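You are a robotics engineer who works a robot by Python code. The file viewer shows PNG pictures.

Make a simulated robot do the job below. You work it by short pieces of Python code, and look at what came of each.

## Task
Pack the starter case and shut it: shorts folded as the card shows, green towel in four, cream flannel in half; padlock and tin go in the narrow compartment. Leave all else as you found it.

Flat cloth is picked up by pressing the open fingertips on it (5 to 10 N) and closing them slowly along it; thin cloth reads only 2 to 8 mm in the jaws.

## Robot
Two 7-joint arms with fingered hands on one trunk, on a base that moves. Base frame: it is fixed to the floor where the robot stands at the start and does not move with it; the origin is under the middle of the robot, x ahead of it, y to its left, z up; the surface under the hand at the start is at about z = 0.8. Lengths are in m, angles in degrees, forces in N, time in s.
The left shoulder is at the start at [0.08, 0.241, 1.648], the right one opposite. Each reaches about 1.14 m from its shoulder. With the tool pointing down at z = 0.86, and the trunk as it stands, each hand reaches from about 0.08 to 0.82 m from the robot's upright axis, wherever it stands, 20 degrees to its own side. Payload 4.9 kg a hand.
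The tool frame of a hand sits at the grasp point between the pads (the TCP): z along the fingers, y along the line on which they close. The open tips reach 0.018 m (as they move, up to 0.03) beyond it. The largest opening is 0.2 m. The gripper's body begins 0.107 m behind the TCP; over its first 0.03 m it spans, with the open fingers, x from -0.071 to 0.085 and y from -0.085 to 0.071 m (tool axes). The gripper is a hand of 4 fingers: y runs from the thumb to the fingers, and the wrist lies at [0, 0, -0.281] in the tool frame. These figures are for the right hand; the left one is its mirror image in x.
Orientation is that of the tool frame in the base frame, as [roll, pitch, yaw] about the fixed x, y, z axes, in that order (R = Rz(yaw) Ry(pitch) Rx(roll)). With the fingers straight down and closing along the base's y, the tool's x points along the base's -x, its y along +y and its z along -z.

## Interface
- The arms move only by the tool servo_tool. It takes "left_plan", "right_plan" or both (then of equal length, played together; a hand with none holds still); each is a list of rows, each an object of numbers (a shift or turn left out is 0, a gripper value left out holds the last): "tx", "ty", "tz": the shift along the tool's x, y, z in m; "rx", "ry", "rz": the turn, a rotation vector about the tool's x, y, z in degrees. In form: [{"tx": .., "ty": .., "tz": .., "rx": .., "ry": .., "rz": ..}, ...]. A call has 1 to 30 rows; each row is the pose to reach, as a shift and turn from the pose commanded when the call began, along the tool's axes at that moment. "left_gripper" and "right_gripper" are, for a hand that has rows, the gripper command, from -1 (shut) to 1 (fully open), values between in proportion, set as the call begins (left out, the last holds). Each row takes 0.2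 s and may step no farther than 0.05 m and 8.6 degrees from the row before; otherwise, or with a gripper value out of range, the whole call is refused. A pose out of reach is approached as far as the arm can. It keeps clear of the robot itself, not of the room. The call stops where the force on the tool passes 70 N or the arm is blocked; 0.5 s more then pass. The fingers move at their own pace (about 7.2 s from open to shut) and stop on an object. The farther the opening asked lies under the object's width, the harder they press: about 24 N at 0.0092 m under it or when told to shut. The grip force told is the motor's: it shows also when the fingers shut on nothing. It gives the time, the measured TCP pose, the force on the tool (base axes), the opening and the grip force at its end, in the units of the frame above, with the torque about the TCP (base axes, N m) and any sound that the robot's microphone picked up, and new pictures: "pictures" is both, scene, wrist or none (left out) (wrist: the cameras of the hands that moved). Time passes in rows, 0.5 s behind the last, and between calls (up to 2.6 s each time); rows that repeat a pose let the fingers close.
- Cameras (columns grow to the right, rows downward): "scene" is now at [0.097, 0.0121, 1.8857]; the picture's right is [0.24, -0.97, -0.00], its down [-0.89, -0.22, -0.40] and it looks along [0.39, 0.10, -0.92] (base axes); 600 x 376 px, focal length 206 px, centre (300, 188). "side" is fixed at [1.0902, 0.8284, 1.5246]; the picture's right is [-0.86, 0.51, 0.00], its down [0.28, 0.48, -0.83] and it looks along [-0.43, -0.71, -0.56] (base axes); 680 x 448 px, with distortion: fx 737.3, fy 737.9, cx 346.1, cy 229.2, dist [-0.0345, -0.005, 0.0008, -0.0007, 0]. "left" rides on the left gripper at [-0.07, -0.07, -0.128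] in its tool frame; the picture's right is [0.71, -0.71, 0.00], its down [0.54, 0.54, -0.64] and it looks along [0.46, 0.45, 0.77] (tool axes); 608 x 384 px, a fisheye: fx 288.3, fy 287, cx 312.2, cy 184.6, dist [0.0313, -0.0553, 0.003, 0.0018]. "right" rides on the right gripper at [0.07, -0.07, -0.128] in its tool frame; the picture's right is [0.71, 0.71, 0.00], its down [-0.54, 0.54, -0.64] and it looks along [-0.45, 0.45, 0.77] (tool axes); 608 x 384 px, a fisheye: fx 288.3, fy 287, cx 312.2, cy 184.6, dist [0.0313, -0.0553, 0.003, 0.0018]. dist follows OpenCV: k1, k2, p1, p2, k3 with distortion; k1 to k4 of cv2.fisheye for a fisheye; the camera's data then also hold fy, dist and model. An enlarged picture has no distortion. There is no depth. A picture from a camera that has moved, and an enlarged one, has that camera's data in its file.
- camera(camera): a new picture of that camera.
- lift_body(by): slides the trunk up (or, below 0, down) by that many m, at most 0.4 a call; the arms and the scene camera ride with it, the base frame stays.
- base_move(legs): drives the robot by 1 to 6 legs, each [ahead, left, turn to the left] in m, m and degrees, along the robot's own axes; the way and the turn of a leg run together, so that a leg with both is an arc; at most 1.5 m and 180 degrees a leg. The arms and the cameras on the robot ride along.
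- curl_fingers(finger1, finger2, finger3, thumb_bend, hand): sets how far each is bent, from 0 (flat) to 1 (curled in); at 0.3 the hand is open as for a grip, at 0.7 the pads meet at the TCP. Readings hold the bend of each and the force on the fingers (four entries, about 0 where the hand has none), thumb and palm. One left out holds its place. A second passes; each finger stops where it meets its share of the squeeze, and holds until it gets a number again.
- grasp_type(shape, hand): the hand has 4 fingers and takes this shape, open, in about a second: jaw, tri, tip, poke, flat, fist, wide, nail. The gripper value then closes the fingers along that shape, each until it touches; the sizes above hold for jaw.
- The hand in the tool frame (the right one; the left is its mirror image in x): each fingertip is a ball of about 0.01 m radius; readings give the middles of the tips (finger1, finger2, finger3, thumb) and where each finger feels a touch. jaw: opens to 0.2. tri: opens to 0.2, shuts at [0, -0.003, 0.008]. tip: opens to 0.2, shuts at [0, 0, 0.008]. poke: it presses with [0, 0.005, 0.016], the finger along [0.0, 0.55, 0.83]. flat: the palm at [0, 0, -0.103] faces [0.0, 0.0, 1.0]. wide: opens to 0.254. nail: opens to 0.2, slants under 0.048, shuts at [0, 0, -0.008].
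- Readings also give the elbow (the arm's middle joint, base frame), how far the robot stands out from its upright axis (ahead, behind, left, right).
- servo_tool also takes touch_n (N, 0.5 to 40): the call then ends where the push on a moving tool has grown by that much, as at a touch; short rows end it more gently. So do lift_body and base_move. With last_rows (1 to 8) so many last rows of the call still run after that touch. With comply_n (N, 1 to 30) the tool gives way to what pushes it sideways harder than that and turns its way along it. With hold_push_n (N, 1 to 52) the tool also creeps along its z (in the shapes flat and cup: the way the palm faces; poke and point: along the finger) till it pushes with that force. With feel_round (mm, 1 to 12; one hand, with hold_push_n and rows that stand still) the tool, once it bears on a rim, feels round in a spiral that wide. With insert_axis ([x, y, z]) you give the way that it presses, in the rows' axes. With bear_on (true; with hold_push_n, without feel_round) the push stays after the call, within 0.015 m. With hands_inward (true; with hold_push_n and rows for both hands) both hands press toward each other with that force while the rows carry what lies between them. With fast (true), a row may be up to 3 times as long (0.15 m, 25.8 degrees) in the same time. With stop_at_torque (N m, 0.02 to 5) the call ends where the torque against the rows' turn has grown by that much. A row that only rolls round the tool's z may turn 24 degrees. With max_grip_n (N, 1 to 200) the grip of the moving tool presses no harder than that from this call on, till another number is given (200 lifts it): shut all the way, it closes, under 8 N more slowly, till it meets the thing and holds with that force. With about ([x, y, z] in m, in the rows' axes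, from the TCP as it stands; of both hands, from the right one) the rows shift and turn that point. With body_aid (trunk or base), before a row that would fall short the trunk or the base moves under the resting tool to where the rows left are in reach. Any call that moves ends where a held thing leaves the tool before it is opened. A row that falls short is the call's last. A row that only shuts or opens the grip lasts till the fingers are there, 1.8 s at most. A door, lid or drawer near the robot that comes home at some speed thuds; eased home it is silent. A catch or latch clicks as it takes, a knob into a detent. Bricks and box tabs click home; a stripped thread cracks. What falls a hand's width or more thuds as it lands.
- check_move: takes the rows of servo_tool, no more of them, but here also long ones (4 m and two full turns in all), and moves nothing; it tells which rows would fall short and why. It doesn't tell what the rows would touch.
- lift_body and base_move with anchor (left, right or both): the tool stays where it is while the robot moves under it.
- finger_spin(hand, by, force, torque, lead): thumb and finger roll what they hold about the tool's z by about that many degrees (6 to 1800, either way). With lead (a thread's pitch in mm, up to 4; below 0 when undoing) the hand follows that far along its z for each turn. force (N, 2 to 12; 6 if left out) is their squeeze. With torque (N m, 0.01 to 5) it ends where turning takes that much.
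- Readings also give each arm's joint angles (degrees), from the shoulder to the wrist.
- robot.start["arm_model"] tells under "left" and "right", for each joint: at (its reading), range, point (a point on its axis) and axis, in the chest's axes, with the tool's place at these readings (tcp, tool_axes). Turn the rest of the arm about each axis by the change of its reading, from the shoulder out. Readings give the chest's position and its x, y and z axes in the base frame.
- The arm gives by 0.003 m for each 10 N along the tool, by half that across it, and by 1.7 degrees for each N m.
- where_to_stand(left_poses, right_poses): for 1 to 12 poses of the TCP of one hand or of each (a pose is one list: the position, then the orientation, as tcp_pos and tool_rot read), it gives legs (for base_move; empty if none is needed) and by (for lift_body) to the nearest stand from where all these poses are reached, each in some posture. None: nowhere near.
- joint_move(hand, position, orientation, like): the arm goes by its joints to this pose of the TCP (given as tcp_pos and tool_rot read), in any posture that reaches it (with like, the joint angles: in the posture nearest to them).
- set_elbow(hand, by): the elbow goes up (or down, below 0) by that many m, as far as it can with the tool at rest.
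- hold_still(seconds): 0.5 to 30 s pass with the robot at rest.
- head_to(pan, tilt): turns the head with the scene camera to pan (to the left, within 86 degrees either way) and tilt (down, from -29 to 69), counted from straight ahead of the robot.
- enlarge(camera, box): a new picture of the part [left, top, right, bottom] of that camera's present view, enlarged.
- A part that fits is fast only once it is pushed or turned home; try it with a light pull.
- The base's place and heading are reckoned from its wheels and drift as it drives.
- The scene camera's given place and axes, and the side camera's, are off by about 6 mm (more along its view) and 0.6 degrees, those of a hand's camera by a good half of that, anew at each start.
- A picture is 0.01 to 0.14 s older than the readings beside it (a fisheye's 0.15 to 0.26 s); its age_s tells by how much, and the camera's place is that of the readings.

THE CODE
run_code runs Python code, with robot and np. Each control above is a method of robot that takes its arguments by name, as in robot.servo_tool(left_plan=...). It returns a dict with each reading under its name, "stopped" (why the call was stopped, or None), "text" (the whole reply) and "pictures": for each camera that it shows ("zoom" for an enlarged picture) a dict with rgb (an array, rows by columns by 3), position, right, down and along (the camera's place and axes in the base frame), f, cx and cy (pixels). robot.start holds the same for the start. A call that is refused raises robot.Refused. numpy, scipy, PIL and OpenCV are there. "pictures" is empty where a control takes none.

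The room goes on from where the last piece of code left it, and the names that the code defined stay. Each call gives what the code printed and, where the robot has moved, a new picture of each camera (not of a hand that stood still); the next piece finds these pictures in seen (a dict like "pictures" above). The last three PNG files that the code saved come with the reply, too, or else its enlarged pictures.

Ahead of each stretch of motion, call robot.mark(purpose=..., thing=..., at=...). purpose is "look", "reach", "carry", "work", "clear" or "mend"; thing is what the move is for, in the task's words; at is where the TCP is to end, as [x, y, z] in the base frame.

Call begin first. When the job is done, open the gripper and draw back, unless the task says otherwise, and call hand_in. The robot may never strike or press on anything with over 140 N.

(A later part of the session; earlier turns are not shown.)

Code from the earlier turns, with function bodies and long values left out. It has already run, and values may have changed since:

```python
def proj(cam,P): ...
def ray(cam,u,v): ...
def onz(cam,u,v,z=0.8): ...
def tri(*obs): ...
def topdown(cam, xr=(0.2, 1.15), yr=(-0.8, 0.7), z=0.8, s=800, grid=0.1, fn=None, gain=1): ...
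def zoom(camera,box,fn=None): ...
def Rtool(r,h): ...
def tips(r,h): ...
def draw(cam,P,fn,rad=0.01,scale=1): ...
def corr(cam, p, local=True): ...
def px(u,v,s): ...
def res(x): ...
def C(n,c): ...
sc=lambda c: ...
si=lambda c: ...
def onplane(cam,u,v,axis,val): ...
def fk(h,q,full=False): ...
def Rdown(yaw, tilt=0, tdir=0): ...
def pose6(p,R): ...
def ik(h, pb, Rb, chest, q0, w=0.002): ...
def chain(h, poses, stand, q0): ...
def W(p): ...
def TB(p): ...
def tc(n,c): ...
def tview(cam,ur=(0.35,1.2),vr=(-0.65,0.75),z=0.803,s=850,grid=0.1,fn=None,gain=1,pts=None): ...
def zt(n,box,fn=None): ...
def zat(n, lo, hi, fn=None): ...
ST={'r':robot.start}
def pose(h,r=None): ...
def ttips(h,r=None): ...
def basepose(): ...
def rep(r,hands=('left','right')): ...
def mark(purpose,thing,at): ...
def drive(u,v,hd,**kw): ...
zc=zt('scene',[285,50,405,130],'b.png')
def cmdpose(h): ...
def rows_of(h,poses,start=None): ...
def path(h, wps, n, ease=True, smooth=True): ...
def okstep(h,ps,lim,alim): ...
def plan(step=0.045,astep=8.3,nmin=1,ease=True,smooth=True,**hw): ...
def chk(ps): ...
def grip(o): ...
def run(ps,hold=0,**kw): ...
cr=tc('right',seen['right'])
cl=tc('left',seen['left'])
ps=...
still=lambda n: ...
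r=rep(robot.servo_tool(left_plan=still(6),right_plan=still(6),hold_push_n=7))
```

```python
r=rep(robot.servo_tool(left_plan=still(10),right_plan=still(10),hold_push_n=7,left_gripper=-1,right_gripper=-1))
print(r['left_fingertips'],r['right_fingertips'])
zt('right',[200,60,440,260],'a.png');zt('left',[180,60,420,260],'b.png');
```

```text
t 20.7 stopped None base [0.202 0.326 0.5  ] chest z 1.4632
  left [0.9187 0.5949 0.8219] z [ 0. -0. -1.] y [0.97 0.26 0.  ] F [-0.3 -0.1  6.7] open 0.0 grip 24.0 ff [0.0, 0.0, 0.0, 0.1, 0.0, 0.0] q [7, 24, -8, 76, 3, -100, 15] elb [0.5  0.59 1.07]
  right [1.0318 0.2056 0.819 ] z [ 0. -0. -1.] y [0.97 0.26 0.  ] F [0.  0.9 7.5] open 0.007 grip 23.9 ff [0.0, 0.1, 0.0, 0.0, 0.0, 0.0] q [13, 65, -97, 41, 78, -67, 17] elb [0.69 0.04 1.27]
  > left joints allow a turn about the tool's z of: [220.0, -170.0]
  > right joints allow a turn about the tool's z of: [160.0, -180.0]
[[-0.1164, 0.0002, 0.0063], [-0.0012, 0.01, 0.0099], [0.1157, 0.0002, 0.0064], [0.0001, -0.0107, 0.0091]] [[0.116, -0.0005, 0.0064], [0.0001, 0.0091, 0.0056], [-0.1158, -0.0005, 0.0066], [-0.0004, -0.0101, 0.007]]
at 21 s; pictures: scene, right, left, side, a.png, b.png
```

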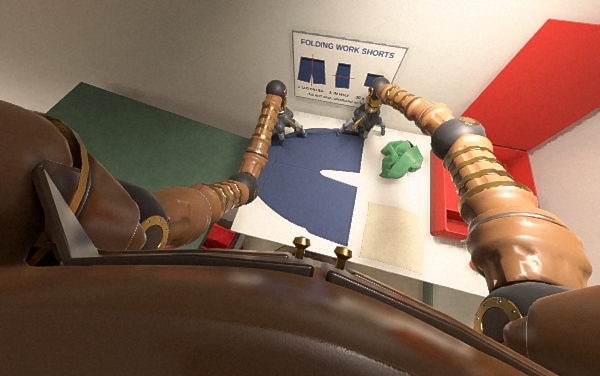

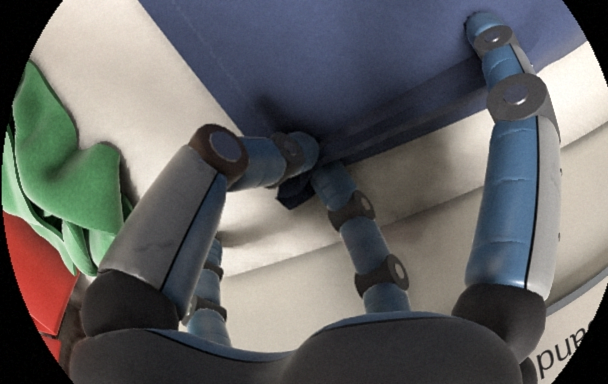

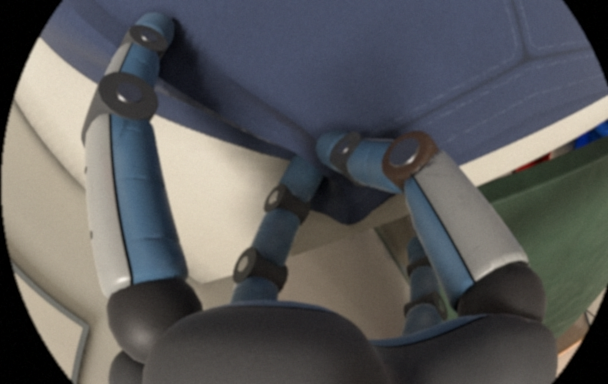

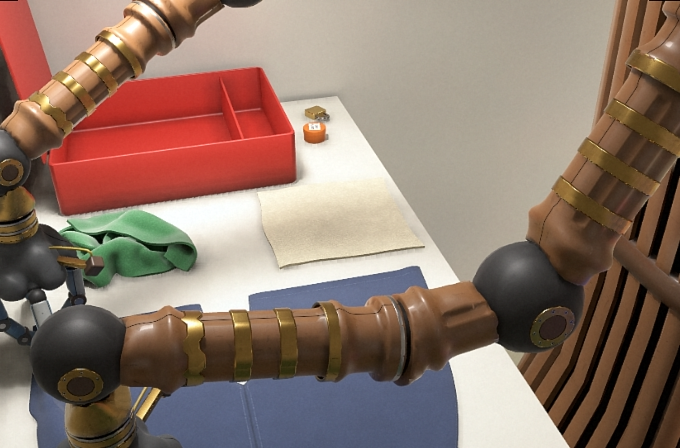

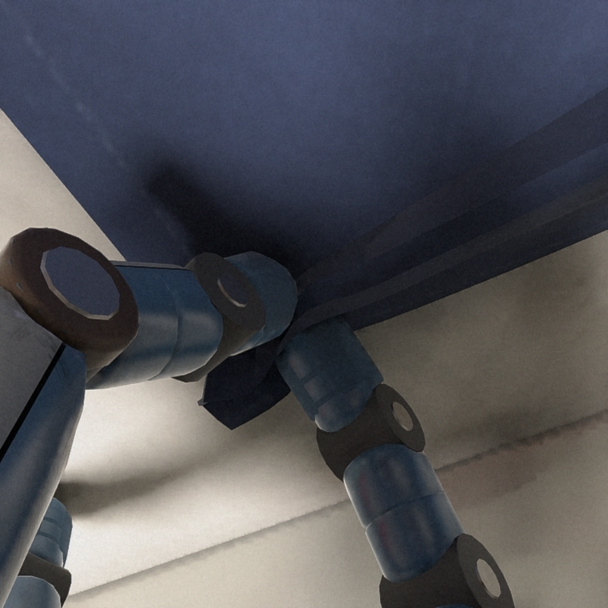

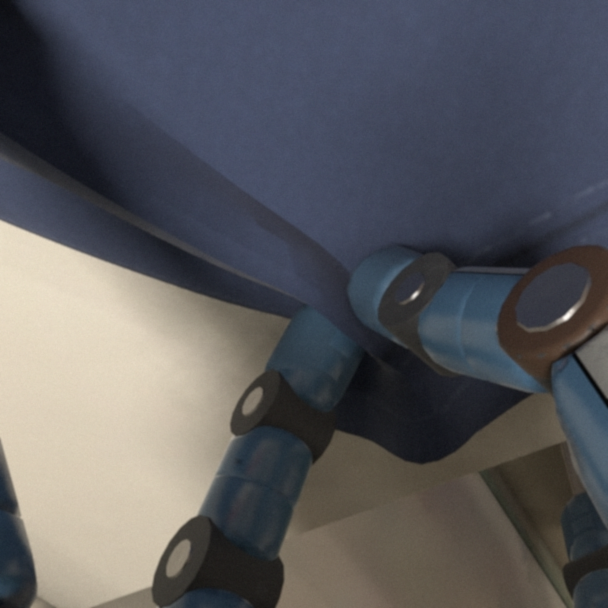

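```python
mark('work','shorts',[0.49,0.205,0.835])
ps=plan(step=0.02,left=[([0.895,0.595,0.875],None)],right=[([0.995,0.205,0.90],None)])
r=run(ps)
print(r['left_fingertips'],r['right_fingertips'])
z1=zat('scene',[0.4,0.1,0.8],[1.12,0.7,0.9],'a.png');tview(z1,vr=(0,0.75),fn='b.png',s=1000,grid=0.05);
```

```text
t 22.4 stopped None base [0.202 0.326 0.5  ] chest z 1.4621
  left [0.8942 0.5954 0.8714] z [ 0. -0. -1.] y [0.97 0.26 0.  ] F [ 2.6 -0.7 -2.1] open 0.0 grip 24.0 ff [0.1, 0.0, 0.0, 0.0, 0.1, 0.1] q [8, 22, -8, 87, 3, -108, 15] elb [0.48 0.59 1.06]
  right [0.9943 0.2045 0.8977] z [ 0. -0. -1.] y [0.97 0.26 0.  ] F [1.3 0.2 0.6] open 0.0067 grip 24.0 ff [0.1, 0.0, 0.1, 0.1, 0.0, 0.1] q [24, 71, -100, 66, 75, -74, 30] elb [ 0.68 -0.05  1.31]
  > left joints allow a turn about the tool's z of: [230.0, -170.0]
  > right joints allow a turn about the tool's z of: [150.0, -200.0]
[[-0.1164, 0.0002, 0.0063], [-0.0012, 0.01, 0.0099], [0.1157, 0.0002, 0.0064], [0.0001, -0.0107, 0.0091]] [[0.116, -0.0005, 0.0064], [0.0001, 0.0091, 0.0056], [-0.1156, 0.0004, 0.0059], [-0.0004, -0.0103, 0.0065]]
at 22 s; pictures: scene, right, left, side, a.png, b.png
```

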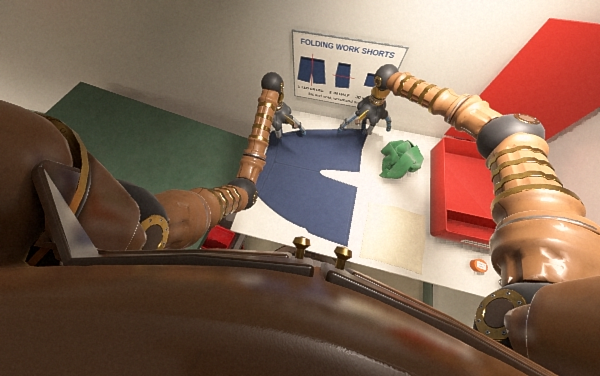

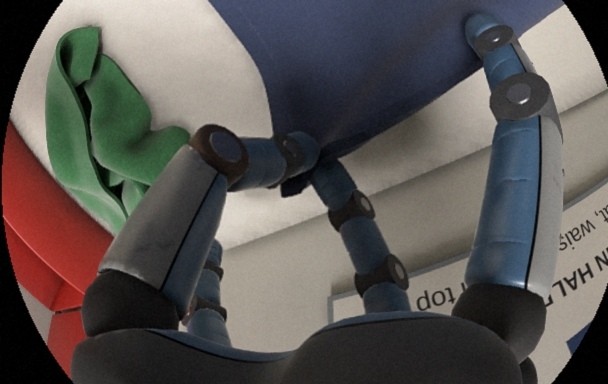

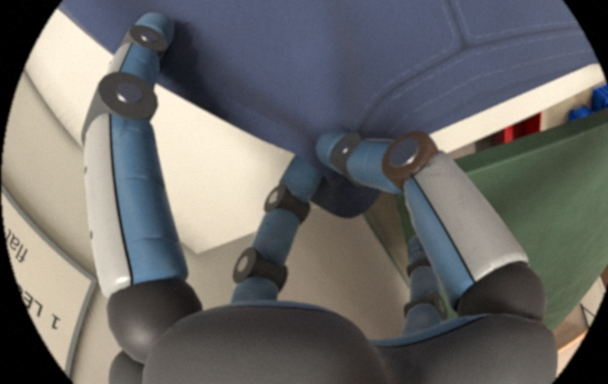

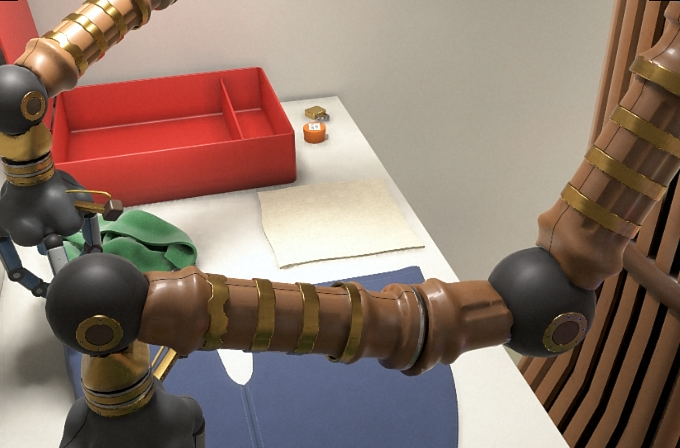

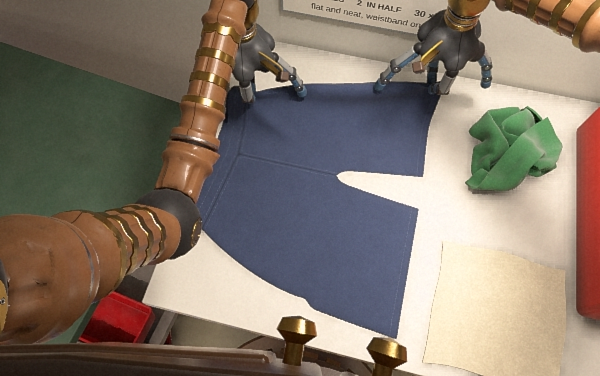

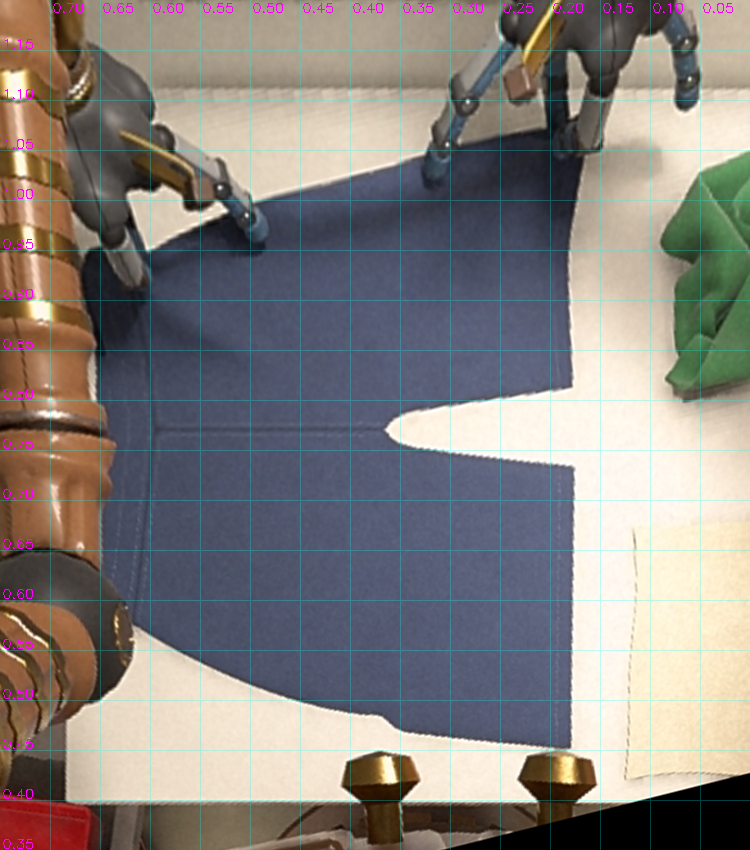

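```python
def arcpose(uc,Rr,v0,v1,ang,tilt,yaw,z0=0.818,k=0.95):
    a=np.radians(ang);R=Rdown(yaw,tilt)
    pin=np.array([uc+Rr*np.cos(a)*(1-(1-k)*np.sin(a)),v0+(v1-v0)*ang/180,z0+Rr*k*np.sin(a)*0.97])
    return (pin-0.008*R[:,2],R)
angs=[40,60,80,100,120,140,160,180]
def tl(a): return np.interp(a,[18,90,180],[0,22,32])
def yw(a): return np.interp(a,[18,180],[-75,-102])
LW=[arcpose(0.771,0.152,0.595,0.60,a,tl(a),yw(a))+((a-18)/162,) for a in angs]
RW=[arcpose(0.771,0.266,0.205,0.21,a,tl(a),yw(a))+((a-18)/162,) for a in angs]
ps=plan(step=0.04,left=LW,right=RW);chk(ps)
chain('left',[w[:2] for w in LW],(0.202,0.326,1.462),ST['r']['left_joint angles'])
chain('right',[w[:2] for w in RW],(0.202,0.326,1.462),ST['r']['right_joint angles'])
chain('left',[w[:2] for w in LW[3:]],(0.07,0.326,1.462),ST['r']['left_joint angles'])
chain('right',[w[:2] for w in RW[3:]],(0.07,0.326,1.462),ST['r']['right_joint angles']);
```

```text
23 rows: right hand would fall short: row 14, 15, 16, 17, 18, 19, 20, 21, 22, 23 (row 14: joint 4 at its end (1 is at the shoulder); short by 0.02 m and 1.0 degrees; another posture of the arm reaches the last pose; with body_aid the robot looks for a place from which the rows are in reach)
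left fingertips at the last pose, as now bent (base frame): [[0.709, 0.304, 0.808], [0.769, 0.401, 0.822], [0.811, 0.51, 0.833], [0.753, 0.411, 0.813]]
right fingertips at the last pose, as now bent (base frame): [[0.594, 0.168, 0.833], [0.55, 0.06, 0.825], [0.492, -0.038, 0.807], [0.536, 0.068, 0.814]]
left [0.88 0.6  0.92] [   9.   18.   -8.   98.    3. -109.   11.] 0.0 0.0 [0.45 0.59 1.05]
left [0.84 0.6  0.95] [  10.   11.   -8.  111.    2. -110.    7.] 0.0 0.0 [0.4  0.59 1.03]
left [0.79 0.6  0.96] [  11.    3.   -8.  123.    2. -107.    2.] 0.0 0.0 [0.34 0.58 1.02]
left [0.74 0.6  0.96] [  12.   -6.   -6.  132.    1. -103.   -3.] 0.0 0.0 [0.27 0.56 1.01]
left [0.69 0.6  0.95] [ 11. -16.  -5. 137.   2. -96.  -9.] 0.0 0.0 [0.2  0.55 1.02]
left [0.65 0.6  0.92] [ 11. -25.  -3. 138.   3. -86. -14.] 0.0 0.0 [0.13 0.54 1.04]
left [0.63 0.6  0.87] [ 10. -32.  -1. 136.   4. -74. -18.] 0.0 0.0 [0.08 0.53 1.06]
left [0.61 0.6  0.82] [  8. -36.   1. 130.   6. -62. -22.] 0.0 0.0 [0.05 0.54 1.07]
right [0.97 0.21 0.98] [ 32.  75. -99.  84.  70. -76.  45.] 0.0 0.0 [ 0.66 -0.1   1.34]
right [0.9  0.21 1.04] [ 40.  77. -99. 106.  63. -80.  61.] 0.0 0.0 [ 0.64 -0.16  1.36]
right [0.81 0.21 1.07] [  45.   76. -101.  125.   54.  -86.   77.] 0.0 0.0 [ 0.61 -0.19  1.35]
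right [0.72 0.21 1.07] [  49.   73. -106.  139.   44.  -93.   90.] 0.0 0.0 [ 0.59 -0.21  1.33]
right [0.64 0.21 1.04] [  45.   73. -118.  145.   35.  -96.  106.] 0.016 1.8 [ 0.6  -0.19  1.32]
right [0.57 0.21 0.98] [  37.   70. -135.  145.   20.  -99.  124.] 0.028 2.4 [ 0.62 -0.14  1.29]
right [0.52 0.21 0.91] [  39.   62. -145.  143.    7. -102.  128.] 0.016 2.8 [ 0.58 -0.13  1.22]
right [0.5  0.21 0.82] [  30.   56. -145.  131.   10. -102.  137.] 0.044 7.7 [ 0.59 -0.07  1.19]
left [0.74 0.6  0.96] [  11.   10.   -8.  114.    2. -100.   -0.] 0.0 0.0 [0.26 0.58 1.03]
left [0.69 0.6  0.95] [ 11.   1.  -7. 120.   2. -97.  -5.] 0.0 0.0 [0.2  0.57 1.02]
left [0.65 0.6  0.92] [ 11.  -7.  -6. 124.   2. -90. -10.] 0.0 0.0 [0.13 0.56 1.01]
left [0.63 0.6  0.87] [ 11. -14.  -5. 123.   2. -80. -15.] 0.0 0.0 [0.08 0.55 1.02]
left [0.61 0.6  0.82] [ 11. -18.  -4. 119.   3. -69. -20.] 0.0 0.0 [0.05 0.55 1.02]
right [0.72 0.21 1.07] [ 45.  70. -97. 121.  47. -89.  74.] 0.0 0.0 [ 0.47 -0.18  1.31]
right [0.64 0.21 1.04] [  50.   66. -105.  132.   37.  -92.   84.] 0.0 0.0 [ 0.43 -0.2   1.27]
right [0.57 0.21 0.98] [  55.   61. -119.  137.   23.  -93.   93.] 0.0 0.0 [ 0.4  -0.2   1.23]
right [0.52 0.21 0.91] [  58.   57. -134.  135.    8.  -89.  101.] 0.0 0.0 [ 0.36 -0.2   1.2 ]
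right [0.5  0.21 0.82] [  59.   53. -144.  126.   -3.  -83.  109.] 0.0 0.0 [ 0.34 -0.19  1.17]
at 23 s; pictures: scene, side
```

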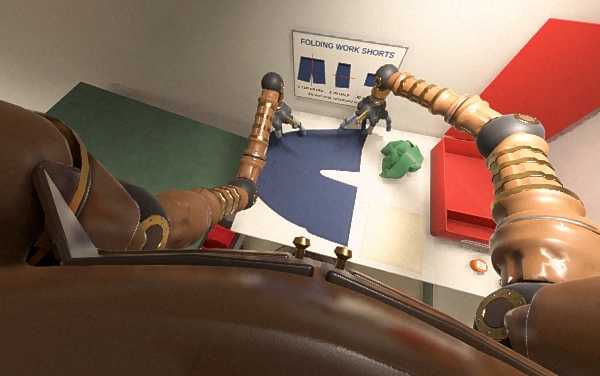

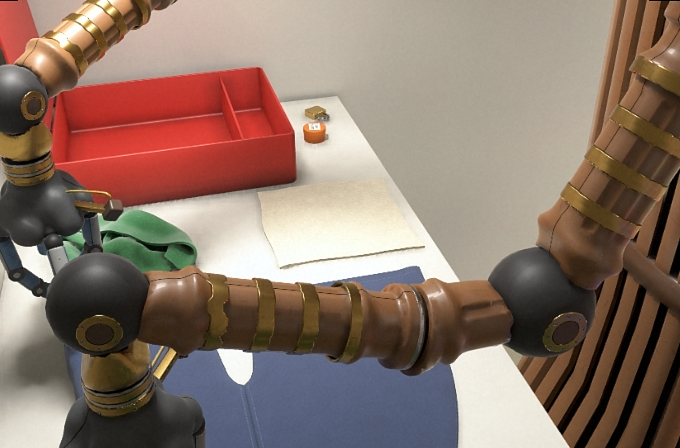

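```python
def arcpose(uc,Rr,v0,v1,ang,tilt,yaw,z0=0.82,k=0.95):
    a=np.radians(ang);R=Rdown(yaw,tilt,yaw+90)
    pin=np.array([uc+Rr*np.cos(a)*(1-(1-k)*np.sin(a)),v0+(v1-v0)*ang/180,z0+Rr*k*np.sin(a)*0.97])
    return (pin-0.008*R[:,2],R)
LW=[arcpose(0.771,0.152,0.595,0.60,a,t,y)+(s,) for a,t,y,s in [(45,9,-81,0.5),(63,18,-88,1)]]
RW=[arcpose(0.771,0.266,0.205,0.21,a,t,y)+(s,) for a,t,y,s in [(47,9,-81,0.5),(75,18,-88,1)]]
ps=plan(step=0.035,left=LW,right=RW);c=chk(ps)
r=run(ps)
r=drive(0.072,0.326,0.5)
```

```text
8 rows: every row is in reach
left fingertips at the last pose, as now bent (base frame): [[0.941, 0.231, 0.947], [0.979, 0.339, 0.946], [0.998, 0.456, 0.947], [0.96, 0.345, 0.941]]
right fingertips at the last pose, as now bent (base frame): [[0.89, 0.082, 1.058], [0.87, -0.033, 1.062], [0.833, -0.142, 1.058], [0.852, -0.029, 1.054]]
t 25.5 stopped None base [0.202 0.326 0.5  ] chest z 1.4619
  left [0.8352 0.5965 0.9531] z [ 0.31  0.01 -0.95] y [0.95 0.03 0.31] F [ 1.4 -0.9  0.9] open 0.0 grip 24.6 ff [0.0, 0.0, 0.0, 0.0, 0.0, 0.0] q [11, 8, -9, 116, 1, -106, 0] elb [0.38 0.58 1.02]
  right [0.8337 0.2078 1.0644] z [ 0.3   0.01 -0.95] y [0.95 0.04 0.3 ] F [0.4 0.6 0.2] open 0.0065 grip 23.4 ff [0.0, 0.0, 0.1, 0.0, 0.0, 0.0] q [45, 79, -101, 122, 57, -82, 78] elb [ 0.62 -0.19  1.37]
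  > left joints allow a turn about the tool's z of: [170.0, -170.0]
  > right joints allow a turn about the tool's z of: [130.0, -280.0]
t 27.4 stopped None base [0.071 0.327 0.4  ] chest z 1.4619
  left [0.7026 0.5975 0.9535] z [ 0.31  0.01 -0.95] y [0.95 0.03 0.31] F [ 0.8  0.1 -0.2] open 0.0 grip 24.0 ff [0.0, 0.0, 0.0, 0.0, 0.1, 0.1] q [11, 8, -9, 116, 1, -106, 0] elb [0.25 0.58 1.02]
  right [0.7019 0.2085 1.065 ] z [ 0.31  0.01 -0.95] y [0.95 0.03 0.31] F [ 1.8 -0.3 -0.3] open 0.0065 grip 24.0 ff [0.0, 0.0, 0.0, 0.1, 0.0, 0.0] q [45, 79, -101, 122, 57, -83, 78] elb [ 0.49 -0.19  1.37]
at 27 s; pictures: scene, right, left, side
```

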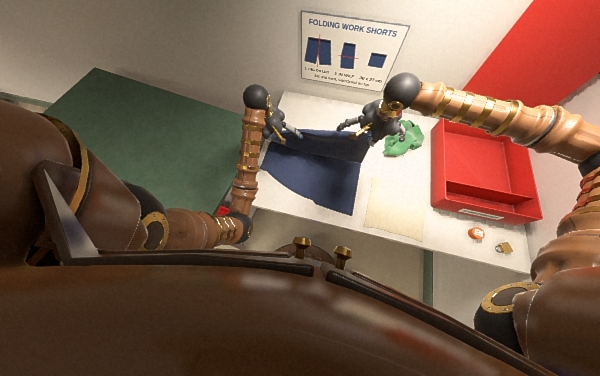

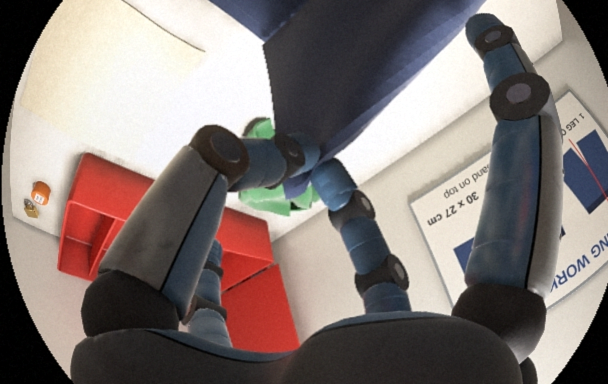

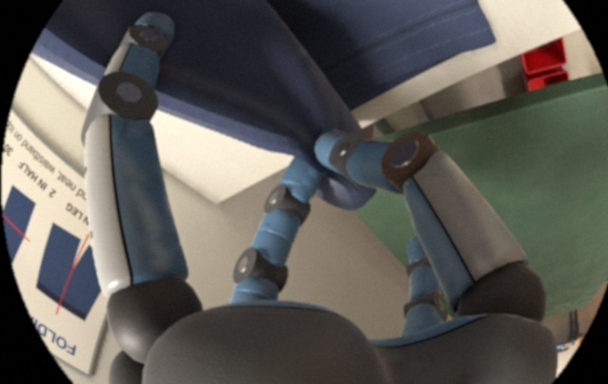

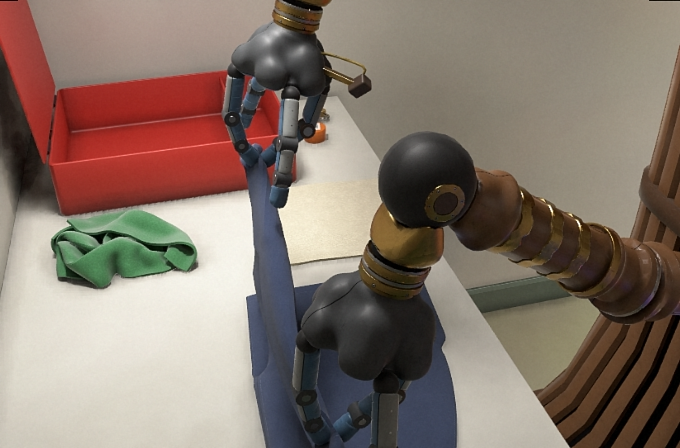

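```python
z1=zat('scene',[0.4,-0.15,0.8],[1.0,0.7,1.05],'a.png');tview(z1,ur=(0.35,1.15),vr=(-0.2,0.75),fn='b.png',s=1000,grid=0.05);
zt('side',[200,130,500,448],'c.png');
```

```text
at 31 s; pictures: a.png, b.png, c.png
```

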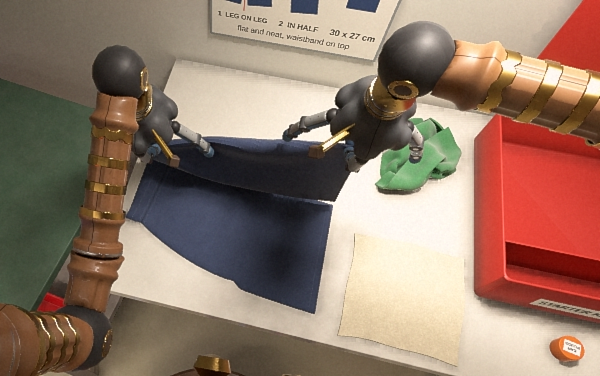

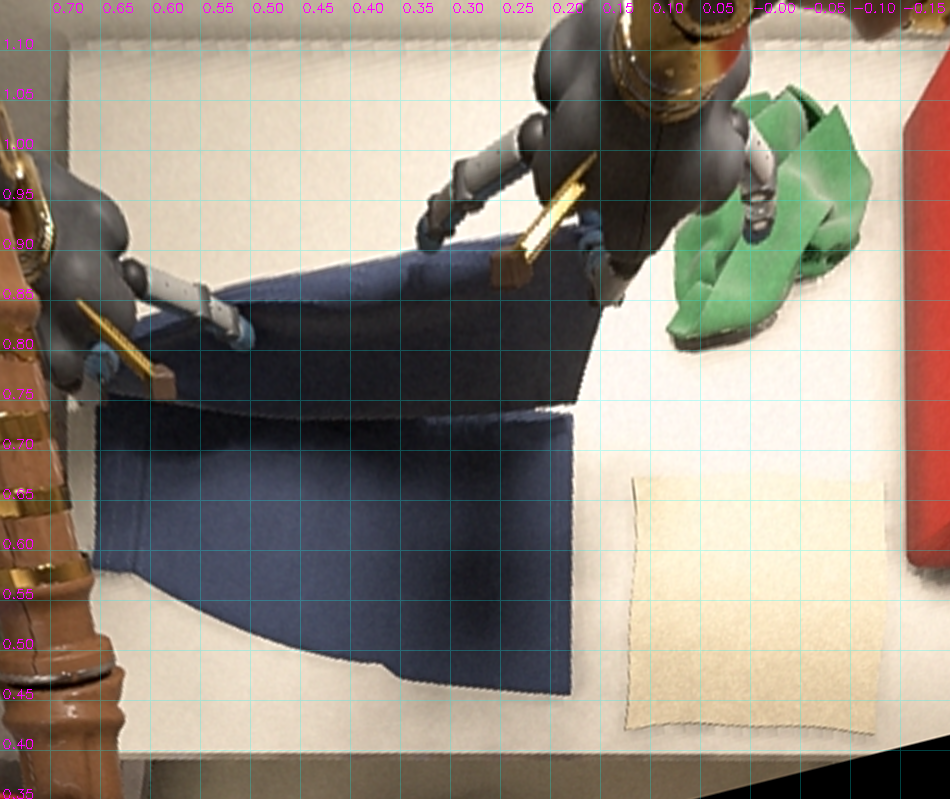

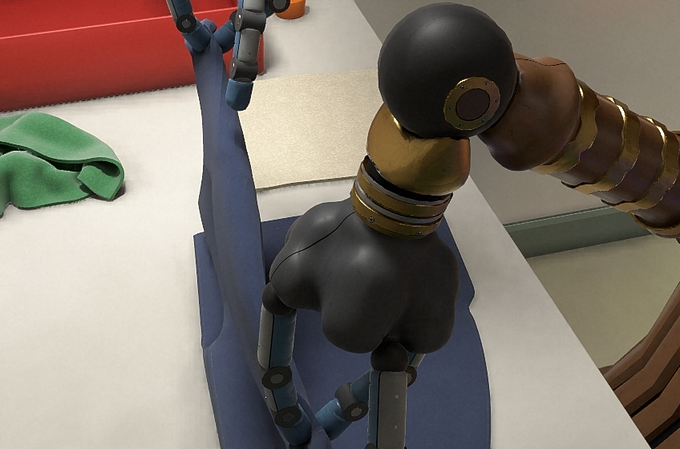

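```python
zs=zt('side',[215,200,335,320],'a.png')
zz=zt('scene',[335,140,385,190],'b.png')
print(tri((z1,347,201),(tc('side',robot.enlarge(camera='side',box=[200,130,500,448])['pictures']['zoom']),205,232)))
LW=[arcpose(0.775,0.152,0.595,0.60,a,t,y)+(s,) for a,t,y,s in [(128,20,-92,0.25),(145,24,-96,0.55),(165,28,-100,0.8),(180,30,-102,1)]]
RW=[arcpose(0.772,0.266,0.205,0.21,a,t,y,k=k)+(s,) for a,t,y,s,k in [(110,20,-92,0.2,0.86),(135,24,-96,0.55,0.88),(160,28,-100,0.8,0.92),(180,30,-102,1,0.95)]]
print([w[0].round(3) for w in LW],[w[0].round(3) for w in RW])
ps=plan(step=0.03,left=LW,right=RW);c=chk(ps)
```

```text
(array([0.7343, 0.1567, 0.8053]), [0.0185, 0.0185])
[array([0.682, 0.599, 0.938]), array([0.651, 0.599, 0.908]), array([0.626, 0.6  , 0.863]), array([0.619, 0.601, 0.827])] [array([0.69 , 0.208, 1.036]), array([0.597, 0.209, 0.988]), array([0.525, 0.21 , 0.908]), array([0.502, 0.211, 0.827])]
18 rows: every row is in reach
left fingertips at the last pose, as now bent (base frame): [[0.709, 0.303, 0.821], [0.773, 0.401, 0.823], [0.818, 0.508, 0.821], [0.757, 0.409, 0.814]]
right fingertips at the last pose, as now bent (base frame): [[0.599, 0.165, 0.821], [0.553, 0.059, 0.825], [0.49, -0.039, 0.821], [0.537, 0.067, 0.816]]
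at 31 s; pictures: scene, side, a.png, b.png
```

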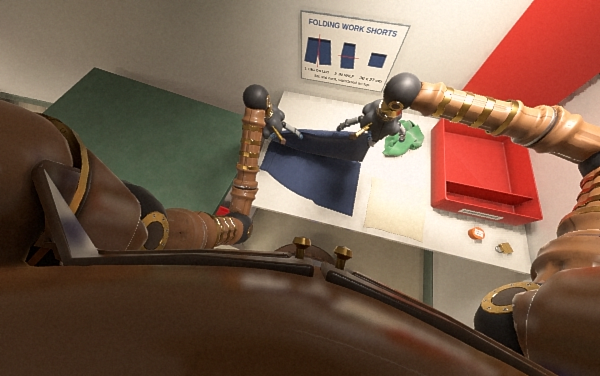

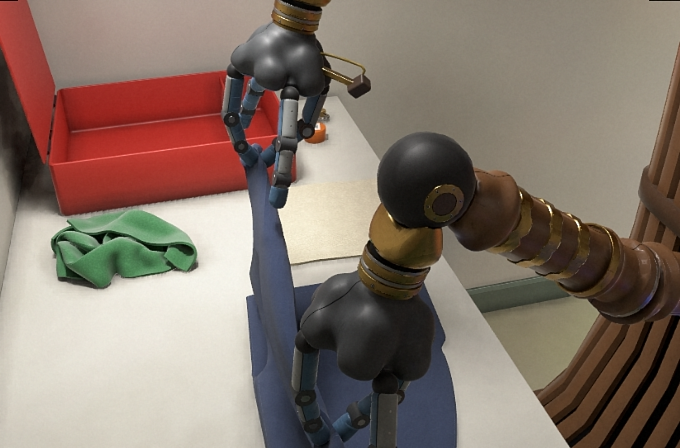

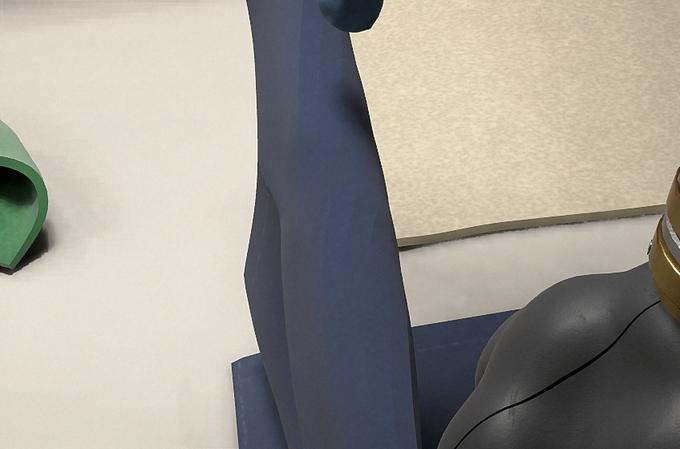

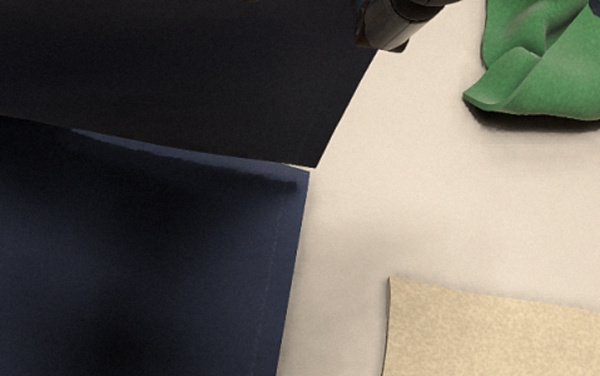

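```python
print(tri((zz,315,167),(zs,245,275)))
LW=[(np.array([0.697,0.598,0.945]),Rdown(-90,19,0),0.2)]+[arcpose(0.775,0.152,0.595,0.60,a,t,y)+(s,) for a,t,y,s in [(142,24,-96,0.6),(162,28,-100,0.85),(174,30,-102,1)]]
RW=[(np.array([0.708,0.208,1.03]),Rdown(-90,19,0),0.2)]+[arcpose(0.772,0.266,0.205,0.21,a,t,y,k=k)+(s,) for a,t,y,s,k in [(135,24,-96,0.6,0.86),(161,28,-100,0.85,0.9),(176,30,-102,1,0.95)]]
ps=plan(step=0.03,left=LW,right=RW);r=run(ps)
z1=zat('scene',[0.4,0.1,0.8],[0.85,0.7,0.9],'a.png');tview(z1,ur=(0.35,0.9),vr=(0.05,0.75),fn='b.png',s=1400,grid=0.05,gain=1.3);
```

```text
(array([0.7226, 0.1769, 0.8404]), [0.006, 0.006])
t 35.4 stopped None base [0.071 0.327 0.4  ] chest z 1.4619
  left [0.6207 0.6007 0.8414] z [ 0.49 -0.1  -0.87] y [ 0.85 -0.18  0.5 ] F [1.4 0.1 2.1] open 0.0 grip 23.7 ff [0.1, 0.0, 0.0, 0.1, 0.1, 0.1] q [15, -14, -4, 119, 10, -78, -23] elb [0.08 0.55 1.02]
  right [0.5044 0.2104 0.8434] z [ 0.49 -0.1  -0.87] y [ 0.85 -0.18  0.5 ] F [0.7 0.1 1.2] open 0.0065 grip 24.2 ff [0.0, 0.0, 0.1, 0.1, 0.0, 0.1] q [48, 58, -139, 127, 7, -92, 115] elb [ 0.42 -0.16  1.2 ]
  > left joints allow a turn about the tool's z of: [160.0, -250.0]
  > right joints allow a turn about the tool's z of: [90.0, -320.0]
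at 35 s; pictures: scene, right, left, side, a.png, b.png
```

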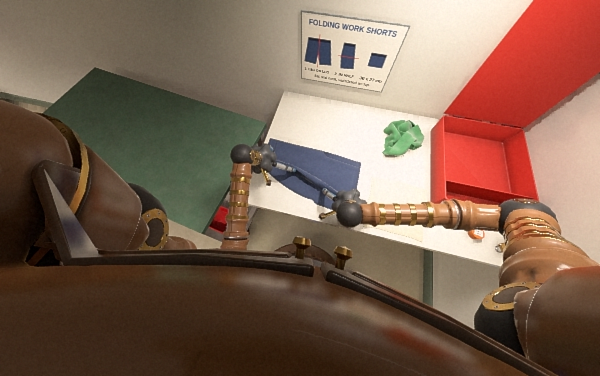

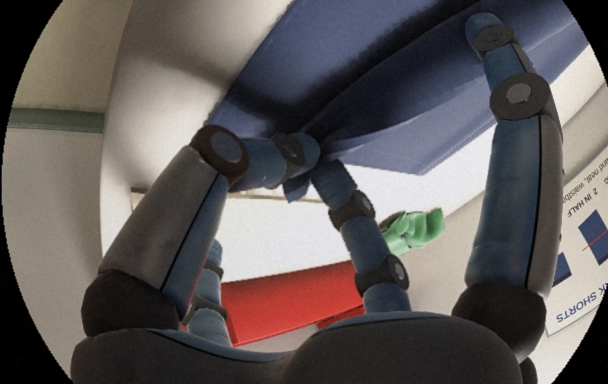

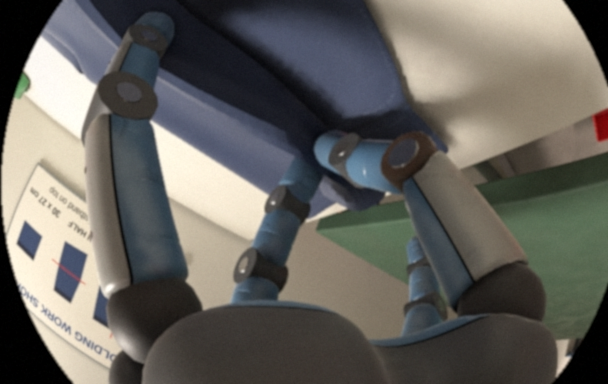

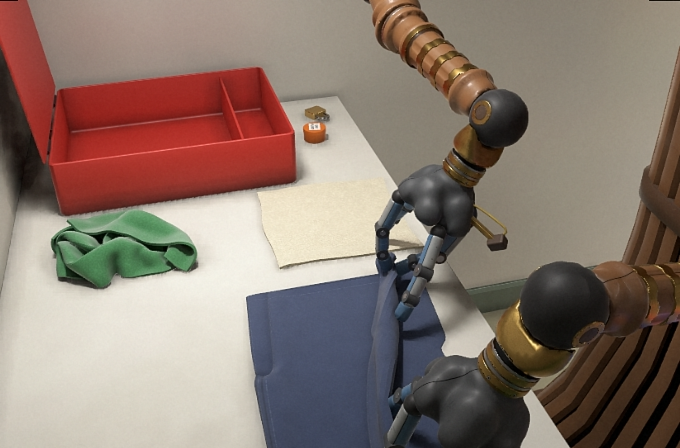

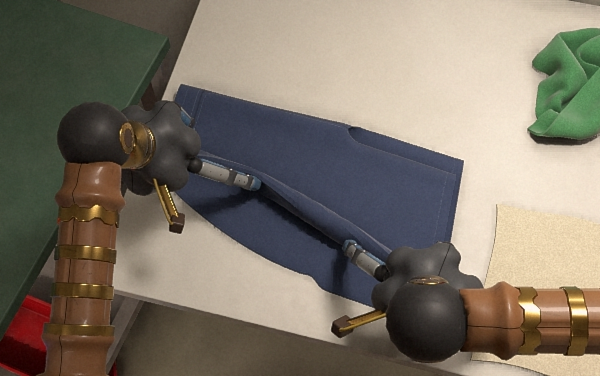

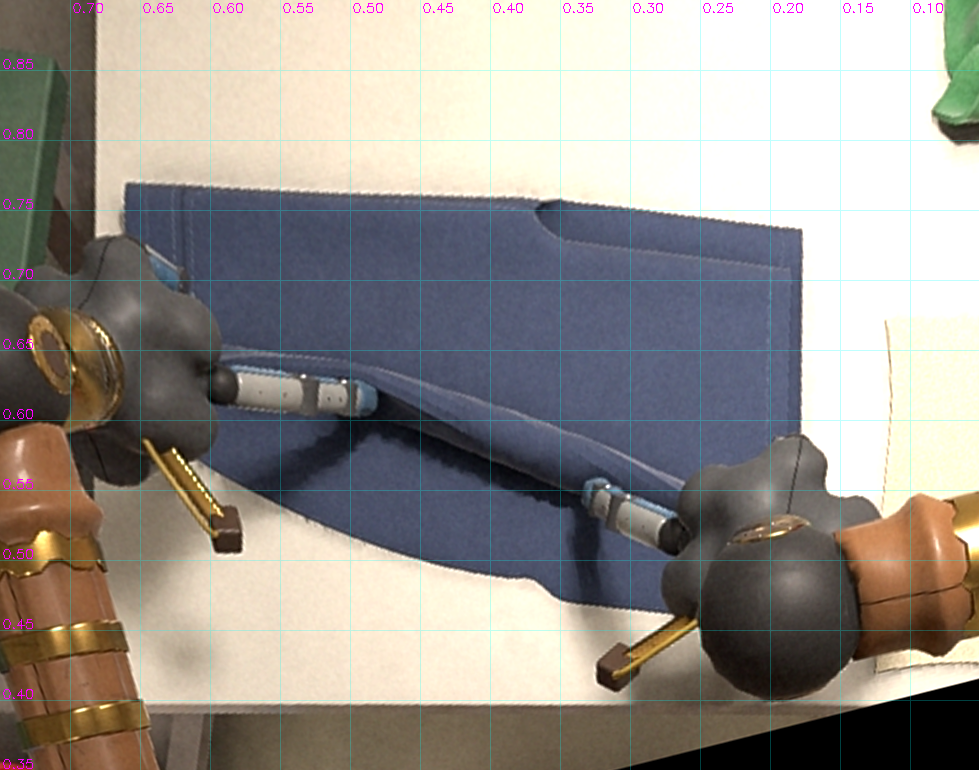

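```python
mark('mend','shorts',[0.523,0.206,0.835])
def PP(pin,yaw,tilt):
    R=Rdown(yaw,tilt,yaw+90);return (np.array(pin)-0.008*R[:,2],R)
LW=[PP([0.665,0.599,0.90],-96,24)+(0.4,),PP([0.735,0.598,0.945],-90,19)+(1,)]
RW=[PP([0.59,0.207,0.955],-96,24)+(0.4,),PP([0.68,0.205,1.025],-92,20)+(0.72,),PP([0.752,0.203,1.042],-90,19)+(1,)]
ps=plan(step=0.04,left=LW,right=RW);r=run(ps)
zs=zt('side',[200,200,340,400],'a.png')
zz=zat('scene',[0.65,0.12,0.8],[0.85,0.45,0.9],'b.png')
tview(zz,ur=(0.6,0.9),vr=(0.1,0.5),fn='c.png',s=2000,grid=0.05,gain=1.6);
```

```text
t 38.4 stopped None base [0.071 0.327 0.4  ] chest z 1.4618
  left [0.7321 0.5986 0.9536] z [ 0.33 -0.01 -0.94] y [0.94 0.   0.33] F [ 0.9 -1.2  0.4] open 0.0 grip 23.5 ff [0.1, 0.0, 0.0, 0.0, 0.1, 0.1] q [11, 10, -9, 113, 3, -104, -1] elb [0.27 0.59 1.03]
  right [0.7493 0.2031 1.0503] z [ 0.33 -0.01 -0.94] y [ 0.94 -0.    0.33] F [-0.2  0.  -0.5] open 0.0065 grip 24.0 ff [0.1, 0.0, 0.0, 0.0, 0.0, 0.0] q [43, 79, -101, 115, 56, -80, 77] elb [ 0.5  -0.18  1.37]
  > left joints allow a turn about the tool's z of: [270.0, -180.0]
  > right joints allow a turn about the tool's z of: [150.0, -270.0]
at 39 s; pictures: scene, right, left, side, a.png, b.png, c.png
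```

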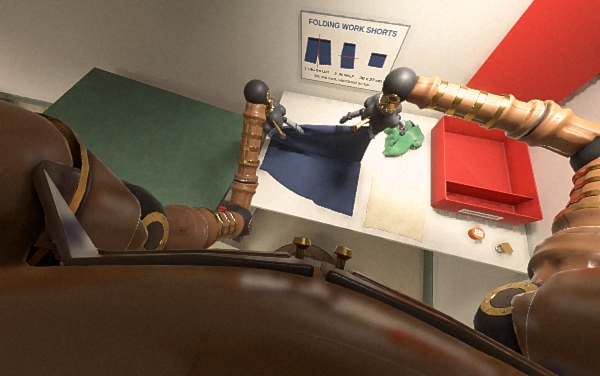

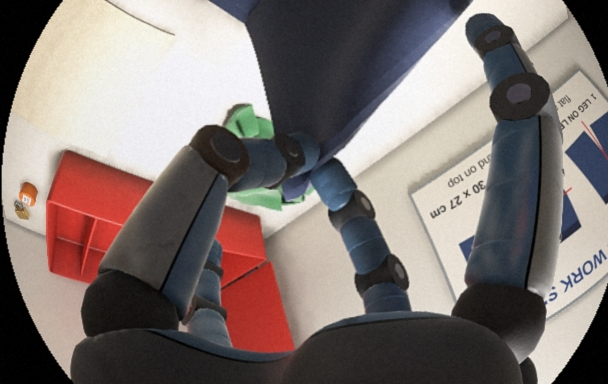

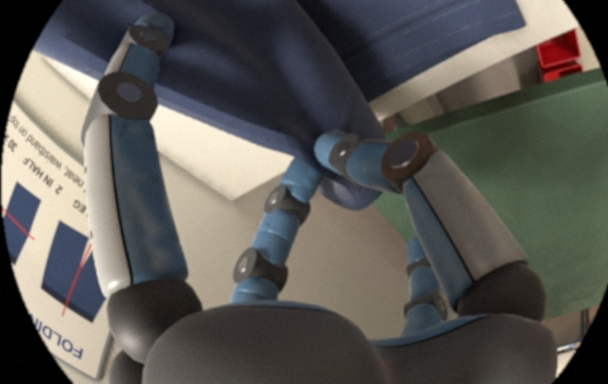

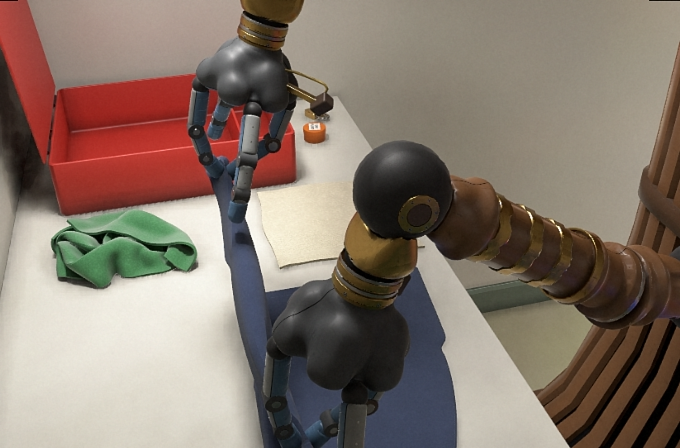

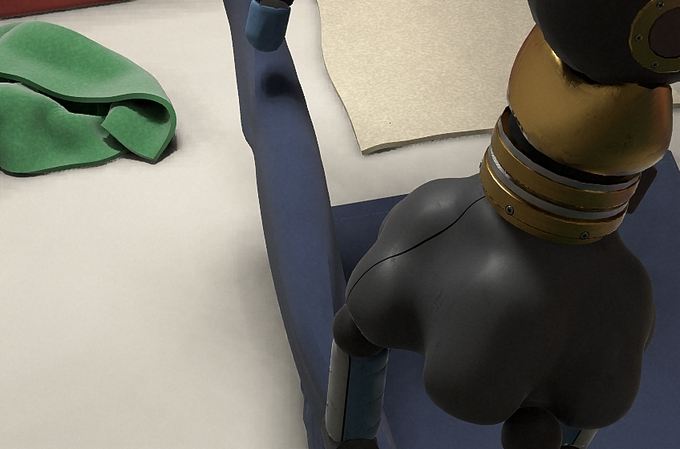

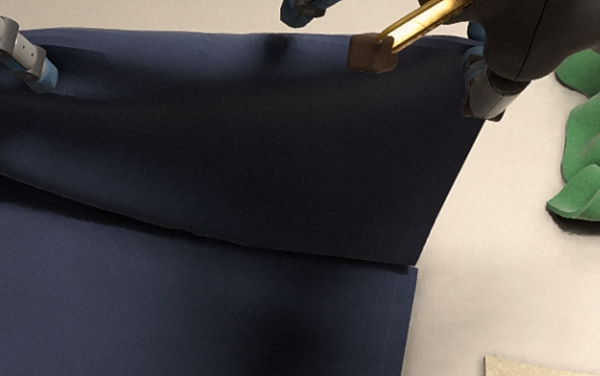

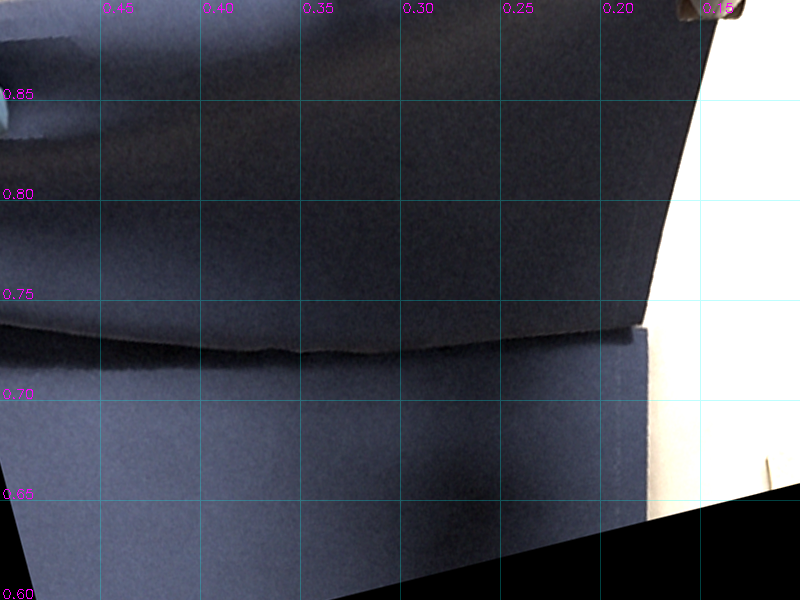

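```python
print(tri((zz,415,264),(tc('right',seen['right']),247,25)))
LW=[PP([0.725,0.598,0.935],-90,19)+(0.15,),PP([0.675,0.598,0.90],-94,23)+(0.5,),PP([0.635,0.598,0.86],-99,27)+(0.8,),PP([0.623,0.598,0.826],-102,30)+(1,)]
RW=[PP([0.74,0.203,1.012],-90,19)+(0.15,),PP([0.635,0.203,0.965],-94,23)+(0.5,),PP([0.555,0.204,0.89],-99,27)+(0.8,),PP([0.531,0.204,0.826],-102,30)+(1,)]
ps=plan(step=0.03,left=LW,right=RW);r=run(ps)
z1=zat('scene',[0.4,0.1,0.8],[0.85,0.7,0.9],'a.png');tview(z1,ur=(0.35,0.9),vr=(0.05,0.75),fn='b.png',s=1400,grid=0.05,gain=1.3);
zt('side',[220,230,500,448],'c.png');
```

```text
(array([0.7415, 0.1798, 0.7983]), [0.0017, 0.0017])
t 43.3 stopped None base [0.071 0.327 0.4  ] chest z 1.4621
  left [0.619  0.5996 0.8327] z [ 0.49 -0.1  -0.87] y [ 0.85 -0.18  0.5 ] F [1.2 0.3 1.7] open 0.0 grip 24.0 ff [0.0, 0.1, 0.0, 0.0, 0.0, 0.1] q [14, -15, -4, 118, 11, -76, -23] elb [0.08 0.55 1.02]
  right [0.5264 0.2056 0.8328] z [ 0.49 -0.1  -0.87] y [ 0.85 -0.18  0.5 ] F [-0.  -1.4  1.5] open 0.0065 grip 24.0 ff [0.0, 0.0, 0.0, 0.1, 0.1, 0.1] q [49, 57, -138, 124, 7, -89, 112] elb [ 0.41 -0.16  1.19]
  > left joints allow a turn about the tool's z of: [160.0, -250.0]
  > right joints allow a turn about the tool's z of: [100.0, -310.0]
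at 43 s; pictures: scene, right, left, side, a.png, b.png, c.png
```

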